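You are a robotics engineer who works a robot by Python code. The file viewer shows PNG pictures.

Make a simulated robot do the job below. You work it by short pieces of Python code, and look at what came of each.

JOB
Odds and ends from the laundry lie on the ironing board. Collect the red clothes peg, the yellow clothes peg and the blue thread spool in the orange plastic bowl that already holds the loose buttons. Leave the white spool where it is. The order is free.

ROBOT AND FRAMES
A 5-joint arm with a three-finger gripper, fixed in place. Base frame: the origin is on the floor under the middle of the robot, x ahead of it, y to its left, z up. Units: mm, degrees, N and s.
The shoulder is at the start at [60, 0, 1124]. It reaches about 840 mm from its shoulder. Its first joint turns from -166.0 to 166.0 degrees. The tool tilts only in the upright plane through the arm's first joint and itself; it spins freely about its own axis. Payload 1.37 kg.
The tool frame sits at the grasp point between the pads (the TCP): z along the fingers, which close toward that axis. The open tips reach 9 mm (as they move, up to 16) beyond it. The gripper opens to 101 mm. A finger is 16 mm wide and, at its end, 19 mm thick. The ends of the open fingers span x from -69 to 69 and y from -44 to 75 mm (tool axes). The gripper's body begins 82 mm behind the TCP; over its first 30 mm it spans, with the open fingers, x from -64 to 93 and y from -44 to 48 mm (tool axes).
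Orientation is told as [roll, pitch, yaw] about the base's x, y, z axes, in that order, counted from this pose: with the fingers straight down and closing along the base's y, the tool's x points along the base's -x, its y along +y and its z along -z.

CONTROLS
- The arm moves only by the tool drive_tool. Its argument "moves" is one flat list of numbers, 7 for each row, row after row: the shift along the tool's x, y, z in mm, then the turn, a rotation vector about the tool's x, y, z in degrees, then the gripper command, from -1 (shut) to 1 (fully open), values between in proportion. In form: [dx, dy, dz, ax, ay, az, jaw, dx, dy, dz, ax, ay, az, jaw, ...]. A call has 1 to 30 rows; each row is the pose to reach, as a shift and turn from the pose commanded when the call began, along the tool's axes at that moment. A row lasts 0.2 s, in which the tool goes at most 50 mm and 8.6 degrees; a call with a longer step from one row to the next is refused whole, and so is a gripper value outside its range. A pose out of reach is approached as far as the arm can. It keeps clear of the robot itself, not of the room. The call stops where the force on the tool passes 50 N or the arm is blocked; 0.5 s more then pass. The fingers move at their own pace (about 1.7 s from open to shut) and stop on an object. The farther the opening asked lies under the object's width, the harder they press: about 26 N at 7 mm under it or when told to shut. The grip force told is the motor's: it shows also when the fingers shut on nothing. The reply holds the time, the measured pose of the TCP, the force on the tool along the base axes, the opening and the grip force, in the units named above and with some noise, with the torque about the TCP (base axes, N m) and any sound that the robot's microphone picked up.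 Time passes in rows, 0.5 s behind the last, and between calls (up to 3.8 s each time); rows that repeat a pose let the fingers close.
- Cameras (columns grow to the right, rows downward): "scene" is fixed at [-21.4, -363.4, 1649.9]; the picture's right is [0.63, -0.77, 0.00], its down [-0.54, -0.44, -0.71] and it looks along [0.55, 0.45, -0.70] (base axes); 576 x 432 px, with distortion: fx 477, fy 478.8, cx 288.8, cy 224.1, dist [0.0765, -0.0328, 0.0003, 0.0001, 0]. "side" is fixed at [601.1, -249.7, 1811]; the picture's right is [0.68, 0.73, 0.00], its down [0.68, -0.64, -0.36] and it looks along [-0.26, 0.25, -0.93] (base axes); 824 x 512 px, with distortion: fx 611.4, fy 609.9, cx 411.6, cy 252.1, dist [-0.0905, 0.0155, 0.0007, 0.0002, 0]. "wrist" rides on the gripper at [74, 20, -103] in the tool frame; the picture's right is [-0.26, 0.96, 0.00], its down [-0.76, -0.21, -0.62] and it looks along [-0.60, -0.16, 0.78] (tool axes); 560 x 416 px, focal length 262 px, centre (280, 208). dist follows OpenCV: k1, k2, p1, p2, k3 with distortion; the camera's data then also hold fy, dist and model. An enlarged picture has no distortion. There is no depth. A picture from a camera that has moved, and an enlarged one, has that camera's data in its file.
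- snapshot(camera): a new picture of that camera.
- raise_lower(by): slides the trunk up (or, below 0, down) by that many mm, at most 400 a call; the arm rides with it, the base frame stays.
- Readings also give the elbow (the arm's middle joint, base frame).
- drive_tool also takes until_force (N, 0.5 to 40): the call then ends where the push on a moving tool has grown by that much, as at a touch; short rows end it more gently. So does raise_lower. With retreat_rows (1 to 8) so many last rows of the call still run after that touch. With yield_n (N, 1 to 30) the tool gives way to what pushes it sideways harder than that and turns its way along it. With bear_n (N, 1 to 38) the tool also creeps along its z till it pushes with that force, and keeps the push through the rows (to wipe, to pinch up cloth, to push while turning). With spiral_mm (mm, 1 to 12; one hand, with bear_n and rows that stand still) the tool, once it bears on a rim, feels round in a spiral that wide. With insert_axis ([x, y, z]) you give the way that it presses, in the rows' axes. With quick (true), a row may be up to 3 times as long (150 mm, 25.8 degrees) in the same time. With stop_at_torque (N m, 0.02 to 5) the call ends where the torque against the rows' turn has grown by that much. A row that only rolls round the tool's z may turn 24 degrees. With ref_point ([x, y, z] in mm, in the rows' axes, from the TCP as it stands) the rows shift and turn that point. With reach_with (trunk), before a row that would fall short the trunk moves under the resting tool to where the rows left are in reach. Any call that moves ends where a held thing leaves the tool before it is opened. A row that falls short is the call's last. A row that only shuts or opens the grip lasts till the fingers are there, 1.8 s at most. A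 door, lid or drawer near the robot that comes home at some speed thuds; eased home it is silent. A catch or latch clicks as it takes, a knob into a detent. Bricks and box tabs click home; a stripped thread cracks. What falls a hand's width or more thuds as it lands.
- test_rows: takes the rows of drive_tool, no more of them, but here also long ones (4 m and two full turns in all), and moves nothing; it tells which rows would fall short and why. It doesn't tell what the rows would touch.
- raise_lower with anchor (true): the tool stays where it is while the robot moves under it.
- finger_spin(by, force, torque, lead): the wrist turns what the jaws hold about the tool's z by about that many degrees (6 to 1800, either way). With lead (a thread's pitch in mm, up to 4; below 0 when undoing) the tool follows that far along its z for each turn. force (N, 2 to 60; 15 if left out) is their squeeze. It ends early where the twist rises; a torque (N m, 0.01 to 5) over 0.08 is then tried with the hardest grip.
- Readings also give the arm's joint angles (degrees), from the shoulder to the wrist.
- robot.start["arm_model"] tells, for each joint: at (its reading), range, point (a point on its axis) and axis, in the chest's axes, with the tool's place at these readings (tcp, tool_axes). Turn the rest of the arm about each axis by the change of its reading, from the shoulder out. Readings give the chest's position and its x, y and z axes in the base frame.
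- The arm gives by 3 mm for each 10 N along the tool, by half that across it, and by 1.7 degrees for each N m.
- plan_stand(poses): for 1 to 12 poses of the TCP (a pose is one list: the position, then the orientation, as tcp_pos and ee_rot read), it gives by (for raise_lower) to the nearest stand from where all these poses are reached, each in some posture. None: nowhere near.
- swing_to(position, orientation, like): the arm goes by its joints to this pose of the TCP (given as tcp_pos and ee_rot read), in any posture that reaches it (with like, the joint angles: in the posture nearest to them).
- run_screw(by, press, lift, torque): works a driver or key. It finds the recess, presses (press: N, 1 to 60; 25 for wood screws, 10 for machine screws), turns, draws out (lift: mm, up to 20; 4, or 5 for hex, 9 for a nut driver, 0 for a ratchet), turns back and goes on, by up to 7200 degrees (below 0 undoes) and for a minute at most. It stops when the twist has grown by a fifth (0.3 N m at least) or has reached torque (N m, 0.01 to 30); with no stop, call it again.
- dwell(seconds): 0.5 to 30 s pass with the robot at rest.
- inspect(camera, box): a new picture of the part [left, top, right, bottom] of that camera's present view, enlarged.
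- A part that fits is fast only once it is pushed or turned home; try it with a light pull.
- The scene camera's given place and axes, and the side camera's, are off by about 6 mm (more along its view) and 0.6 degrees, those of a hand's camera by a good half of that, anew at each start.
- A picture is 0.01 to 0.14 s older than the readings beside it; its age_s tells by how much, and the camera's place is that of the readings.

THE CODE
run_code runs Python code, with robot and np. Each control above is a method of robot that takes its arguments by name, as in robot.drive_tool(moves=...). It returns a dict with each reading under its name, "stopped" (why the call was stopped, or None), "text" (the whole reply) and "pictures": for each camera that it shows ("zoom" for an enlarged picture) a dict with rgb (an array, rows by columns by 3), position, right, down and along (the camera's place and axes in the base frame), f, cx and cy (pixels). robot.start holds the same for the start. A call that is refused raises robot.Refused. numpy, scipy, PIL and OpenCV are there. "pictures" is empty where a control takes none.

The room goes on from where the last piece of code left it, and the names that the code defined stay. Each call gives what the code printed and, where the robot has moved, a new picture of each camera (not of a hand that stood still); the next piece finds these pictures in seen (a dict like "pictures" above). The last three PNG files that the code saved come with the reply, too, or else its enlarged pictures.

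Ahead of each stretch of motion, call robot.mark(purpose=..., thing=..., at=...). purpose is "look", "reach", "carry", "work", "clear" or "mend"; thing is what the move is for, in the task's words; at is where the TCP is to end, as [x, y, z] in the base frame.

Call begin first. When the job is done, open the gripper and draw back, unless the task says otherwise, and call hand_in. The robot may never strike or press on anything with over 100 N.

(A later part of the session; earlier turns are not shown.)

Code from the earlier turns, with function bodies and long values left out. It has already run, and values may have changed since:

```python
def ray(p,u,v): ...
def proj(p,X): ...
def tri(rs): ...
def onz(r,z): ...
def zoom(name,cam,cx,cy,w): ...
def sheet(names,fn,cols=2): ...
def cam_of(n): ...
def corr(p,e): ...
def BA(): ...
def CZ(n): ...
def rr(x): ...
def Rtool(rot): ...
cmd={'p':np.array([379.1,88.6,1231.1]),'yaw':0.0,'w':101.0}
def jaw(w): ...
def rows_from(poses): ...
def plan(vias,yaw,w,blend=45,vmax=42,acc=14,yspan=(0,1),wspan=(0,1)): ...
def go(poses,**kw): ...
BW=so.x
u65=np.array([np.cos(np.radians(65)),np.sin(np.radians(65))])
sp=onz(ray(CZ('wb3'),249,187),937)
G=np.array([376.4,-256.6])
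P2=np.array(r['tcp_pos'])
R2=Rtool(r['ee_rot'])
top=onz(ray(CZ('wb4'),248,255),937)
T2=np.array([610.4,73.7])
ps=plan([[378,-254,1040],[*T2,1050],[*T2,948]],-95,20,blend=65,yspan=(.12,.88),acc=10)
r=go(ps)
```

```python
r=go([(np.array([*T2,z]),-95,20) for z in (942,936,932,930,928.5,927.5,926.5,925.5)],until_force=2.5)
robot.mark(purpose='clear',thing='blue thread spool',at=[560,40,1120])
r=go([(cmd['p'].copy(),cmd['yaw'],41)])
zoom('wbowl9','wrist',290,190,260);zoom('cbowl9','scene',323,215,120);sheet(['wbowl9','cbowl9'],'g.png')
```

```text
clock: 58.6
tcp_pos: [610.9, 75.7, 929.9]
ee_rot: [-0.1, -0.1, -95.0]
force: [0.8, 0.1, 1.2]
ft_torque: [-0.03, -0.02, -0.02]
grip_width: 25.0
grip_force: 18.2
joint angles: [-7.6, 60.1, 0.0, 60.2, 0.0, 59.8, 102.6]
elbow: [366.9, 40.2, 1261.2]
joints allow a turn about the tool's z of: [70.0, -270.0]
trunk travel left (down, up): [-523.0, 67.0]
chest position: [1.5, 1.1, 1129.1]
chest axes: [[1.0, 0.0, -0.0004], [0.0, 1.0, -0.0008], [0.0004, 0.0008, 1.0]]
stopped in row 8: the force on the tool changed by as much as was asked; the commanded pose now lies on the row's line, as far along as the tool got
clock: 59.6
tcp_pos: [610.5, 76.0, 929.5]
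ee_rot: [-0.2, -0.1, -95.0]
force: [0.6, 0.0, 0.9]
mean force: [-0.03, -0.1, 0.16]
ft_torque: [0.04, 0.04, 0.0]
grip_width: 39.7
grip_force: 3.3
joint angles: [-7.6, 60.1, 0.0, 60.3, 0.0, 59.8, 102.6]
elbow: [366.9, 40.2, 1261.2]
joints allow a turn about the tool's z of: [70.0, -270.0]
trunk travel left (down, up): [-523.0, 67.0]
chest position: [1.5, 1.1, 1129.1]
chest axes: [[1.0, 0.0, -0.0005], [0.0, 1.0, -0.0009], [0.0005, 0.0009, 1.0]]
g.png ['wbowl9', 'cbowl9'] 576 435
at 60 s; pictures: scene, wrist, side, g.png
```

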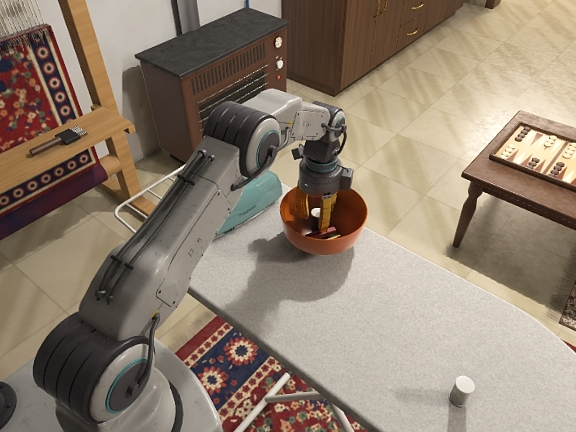

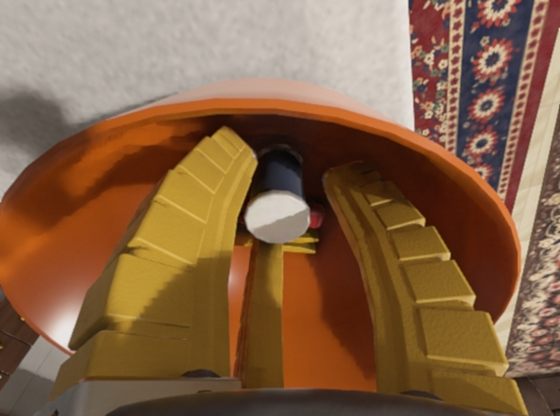

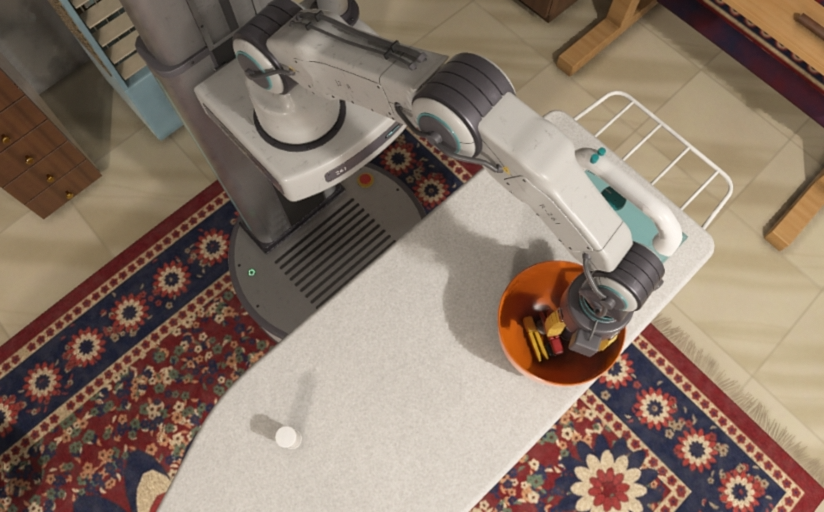

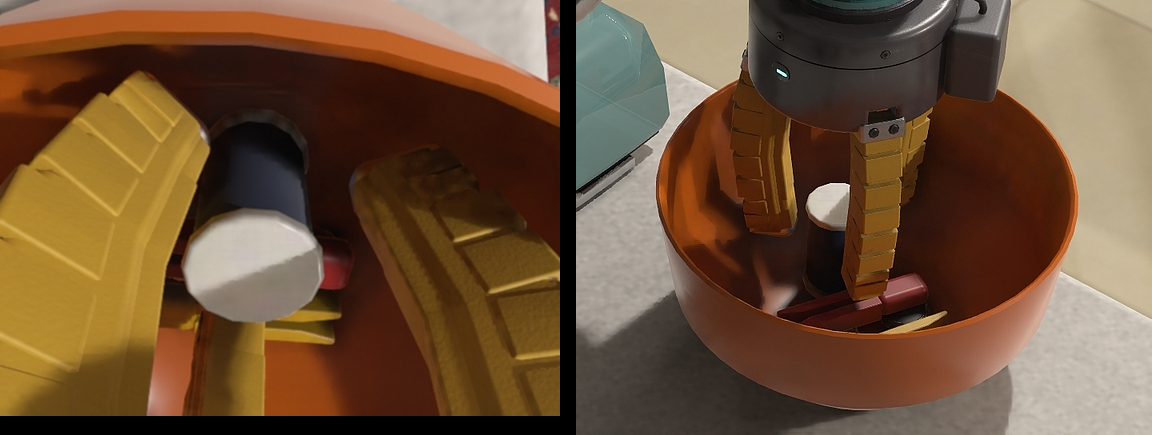

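```python
robot.mark(purpose='clear',thing='blue thread spool',at=[530,65,1150])
ps=plan([[*cmd['p'][:2],1060],[530,65,1150]],cmd['yaw'],101,blend=50,wspan=(.42,.8),acc=11)
r=go(ps)
zoom('sbowlE','side',562,323,230);zoom('cbowlE','scene',323,220,120)
sheet(['sbowl','sbowlE','cbowl','cbowlE'],'g.png')
```

```text
clock: 62.4
tcp_pos: [529.6, 61.4, 1149.3]
ee_rot: [-0.1, -0.1, -95.0]
force: [0.4, -0.3, 0.8]
ft_torque: [0.0, 0.01, -0.02]
grip_width: 98.9
grip_force: 0.0
joint angles: [-7.4, 32.1, 0.0, 68.1, 0.0, 80.0, 102.4]
elbow: [267.1, 26.6, 1391.2]
joints allow a turn about the tool's z of: [70.0, -270.0]
trunk travel left (down, up): [-523.0, 67.0]
chest position: [1.2, 1.1, 1129.1]
chest axes: [[1.0, 0.0, -0.0001], [0.0, 1.0, -0.0009], [0.0001, 0.0009, 1.0]]
g.png ['sbowl', 'sbowlE', 'cbowl', 'cbowlE'] 824 511
at 62 s; pictures: scene, wrist, side, g.png
```

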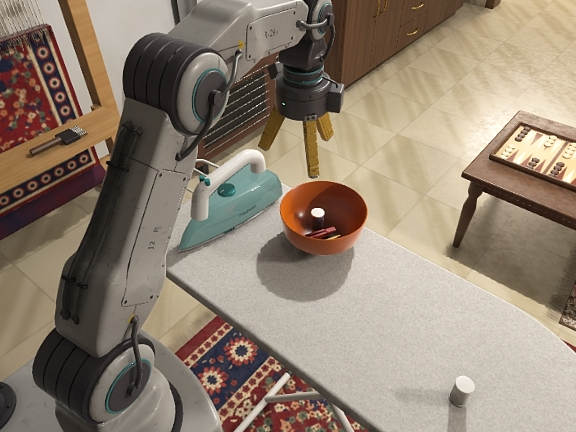

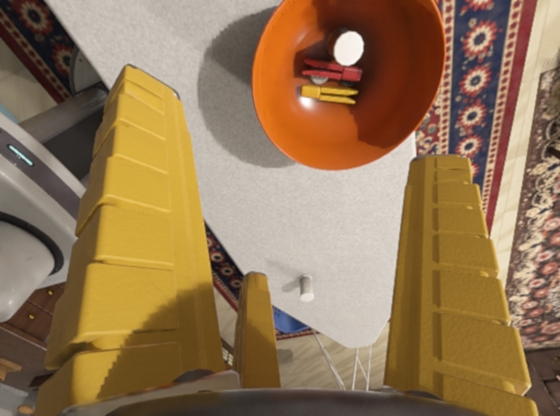

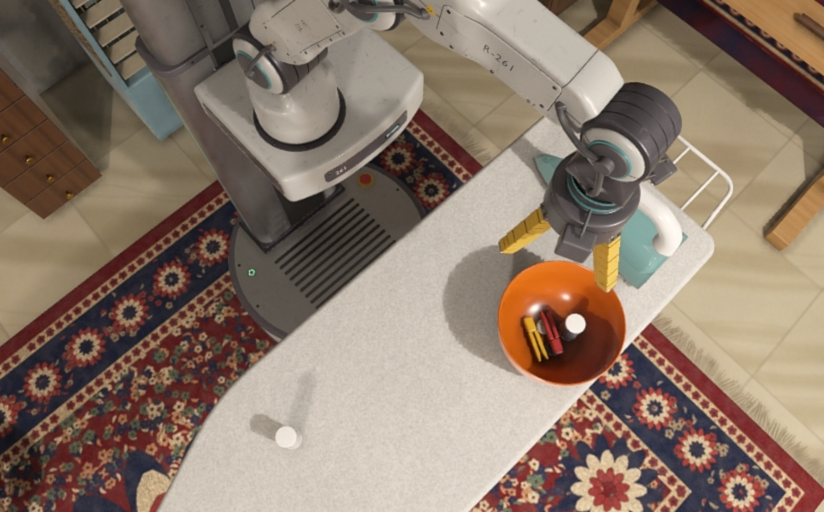

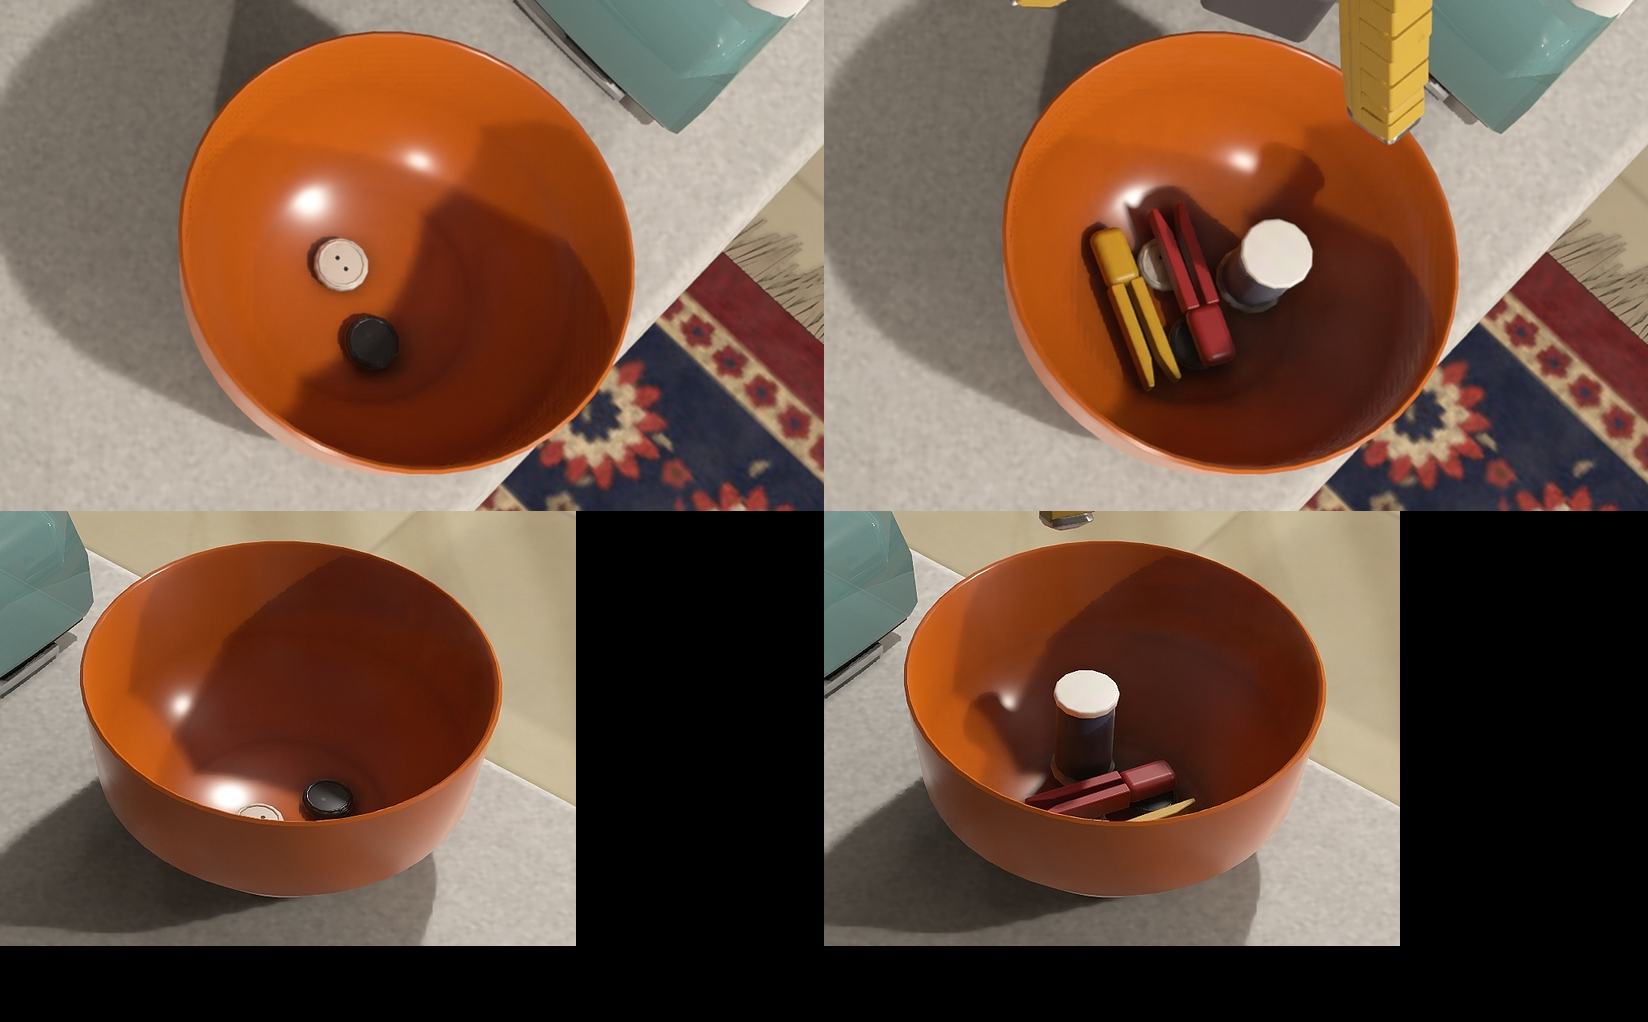

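Request:
hand_in()

```text
Handed in.
```

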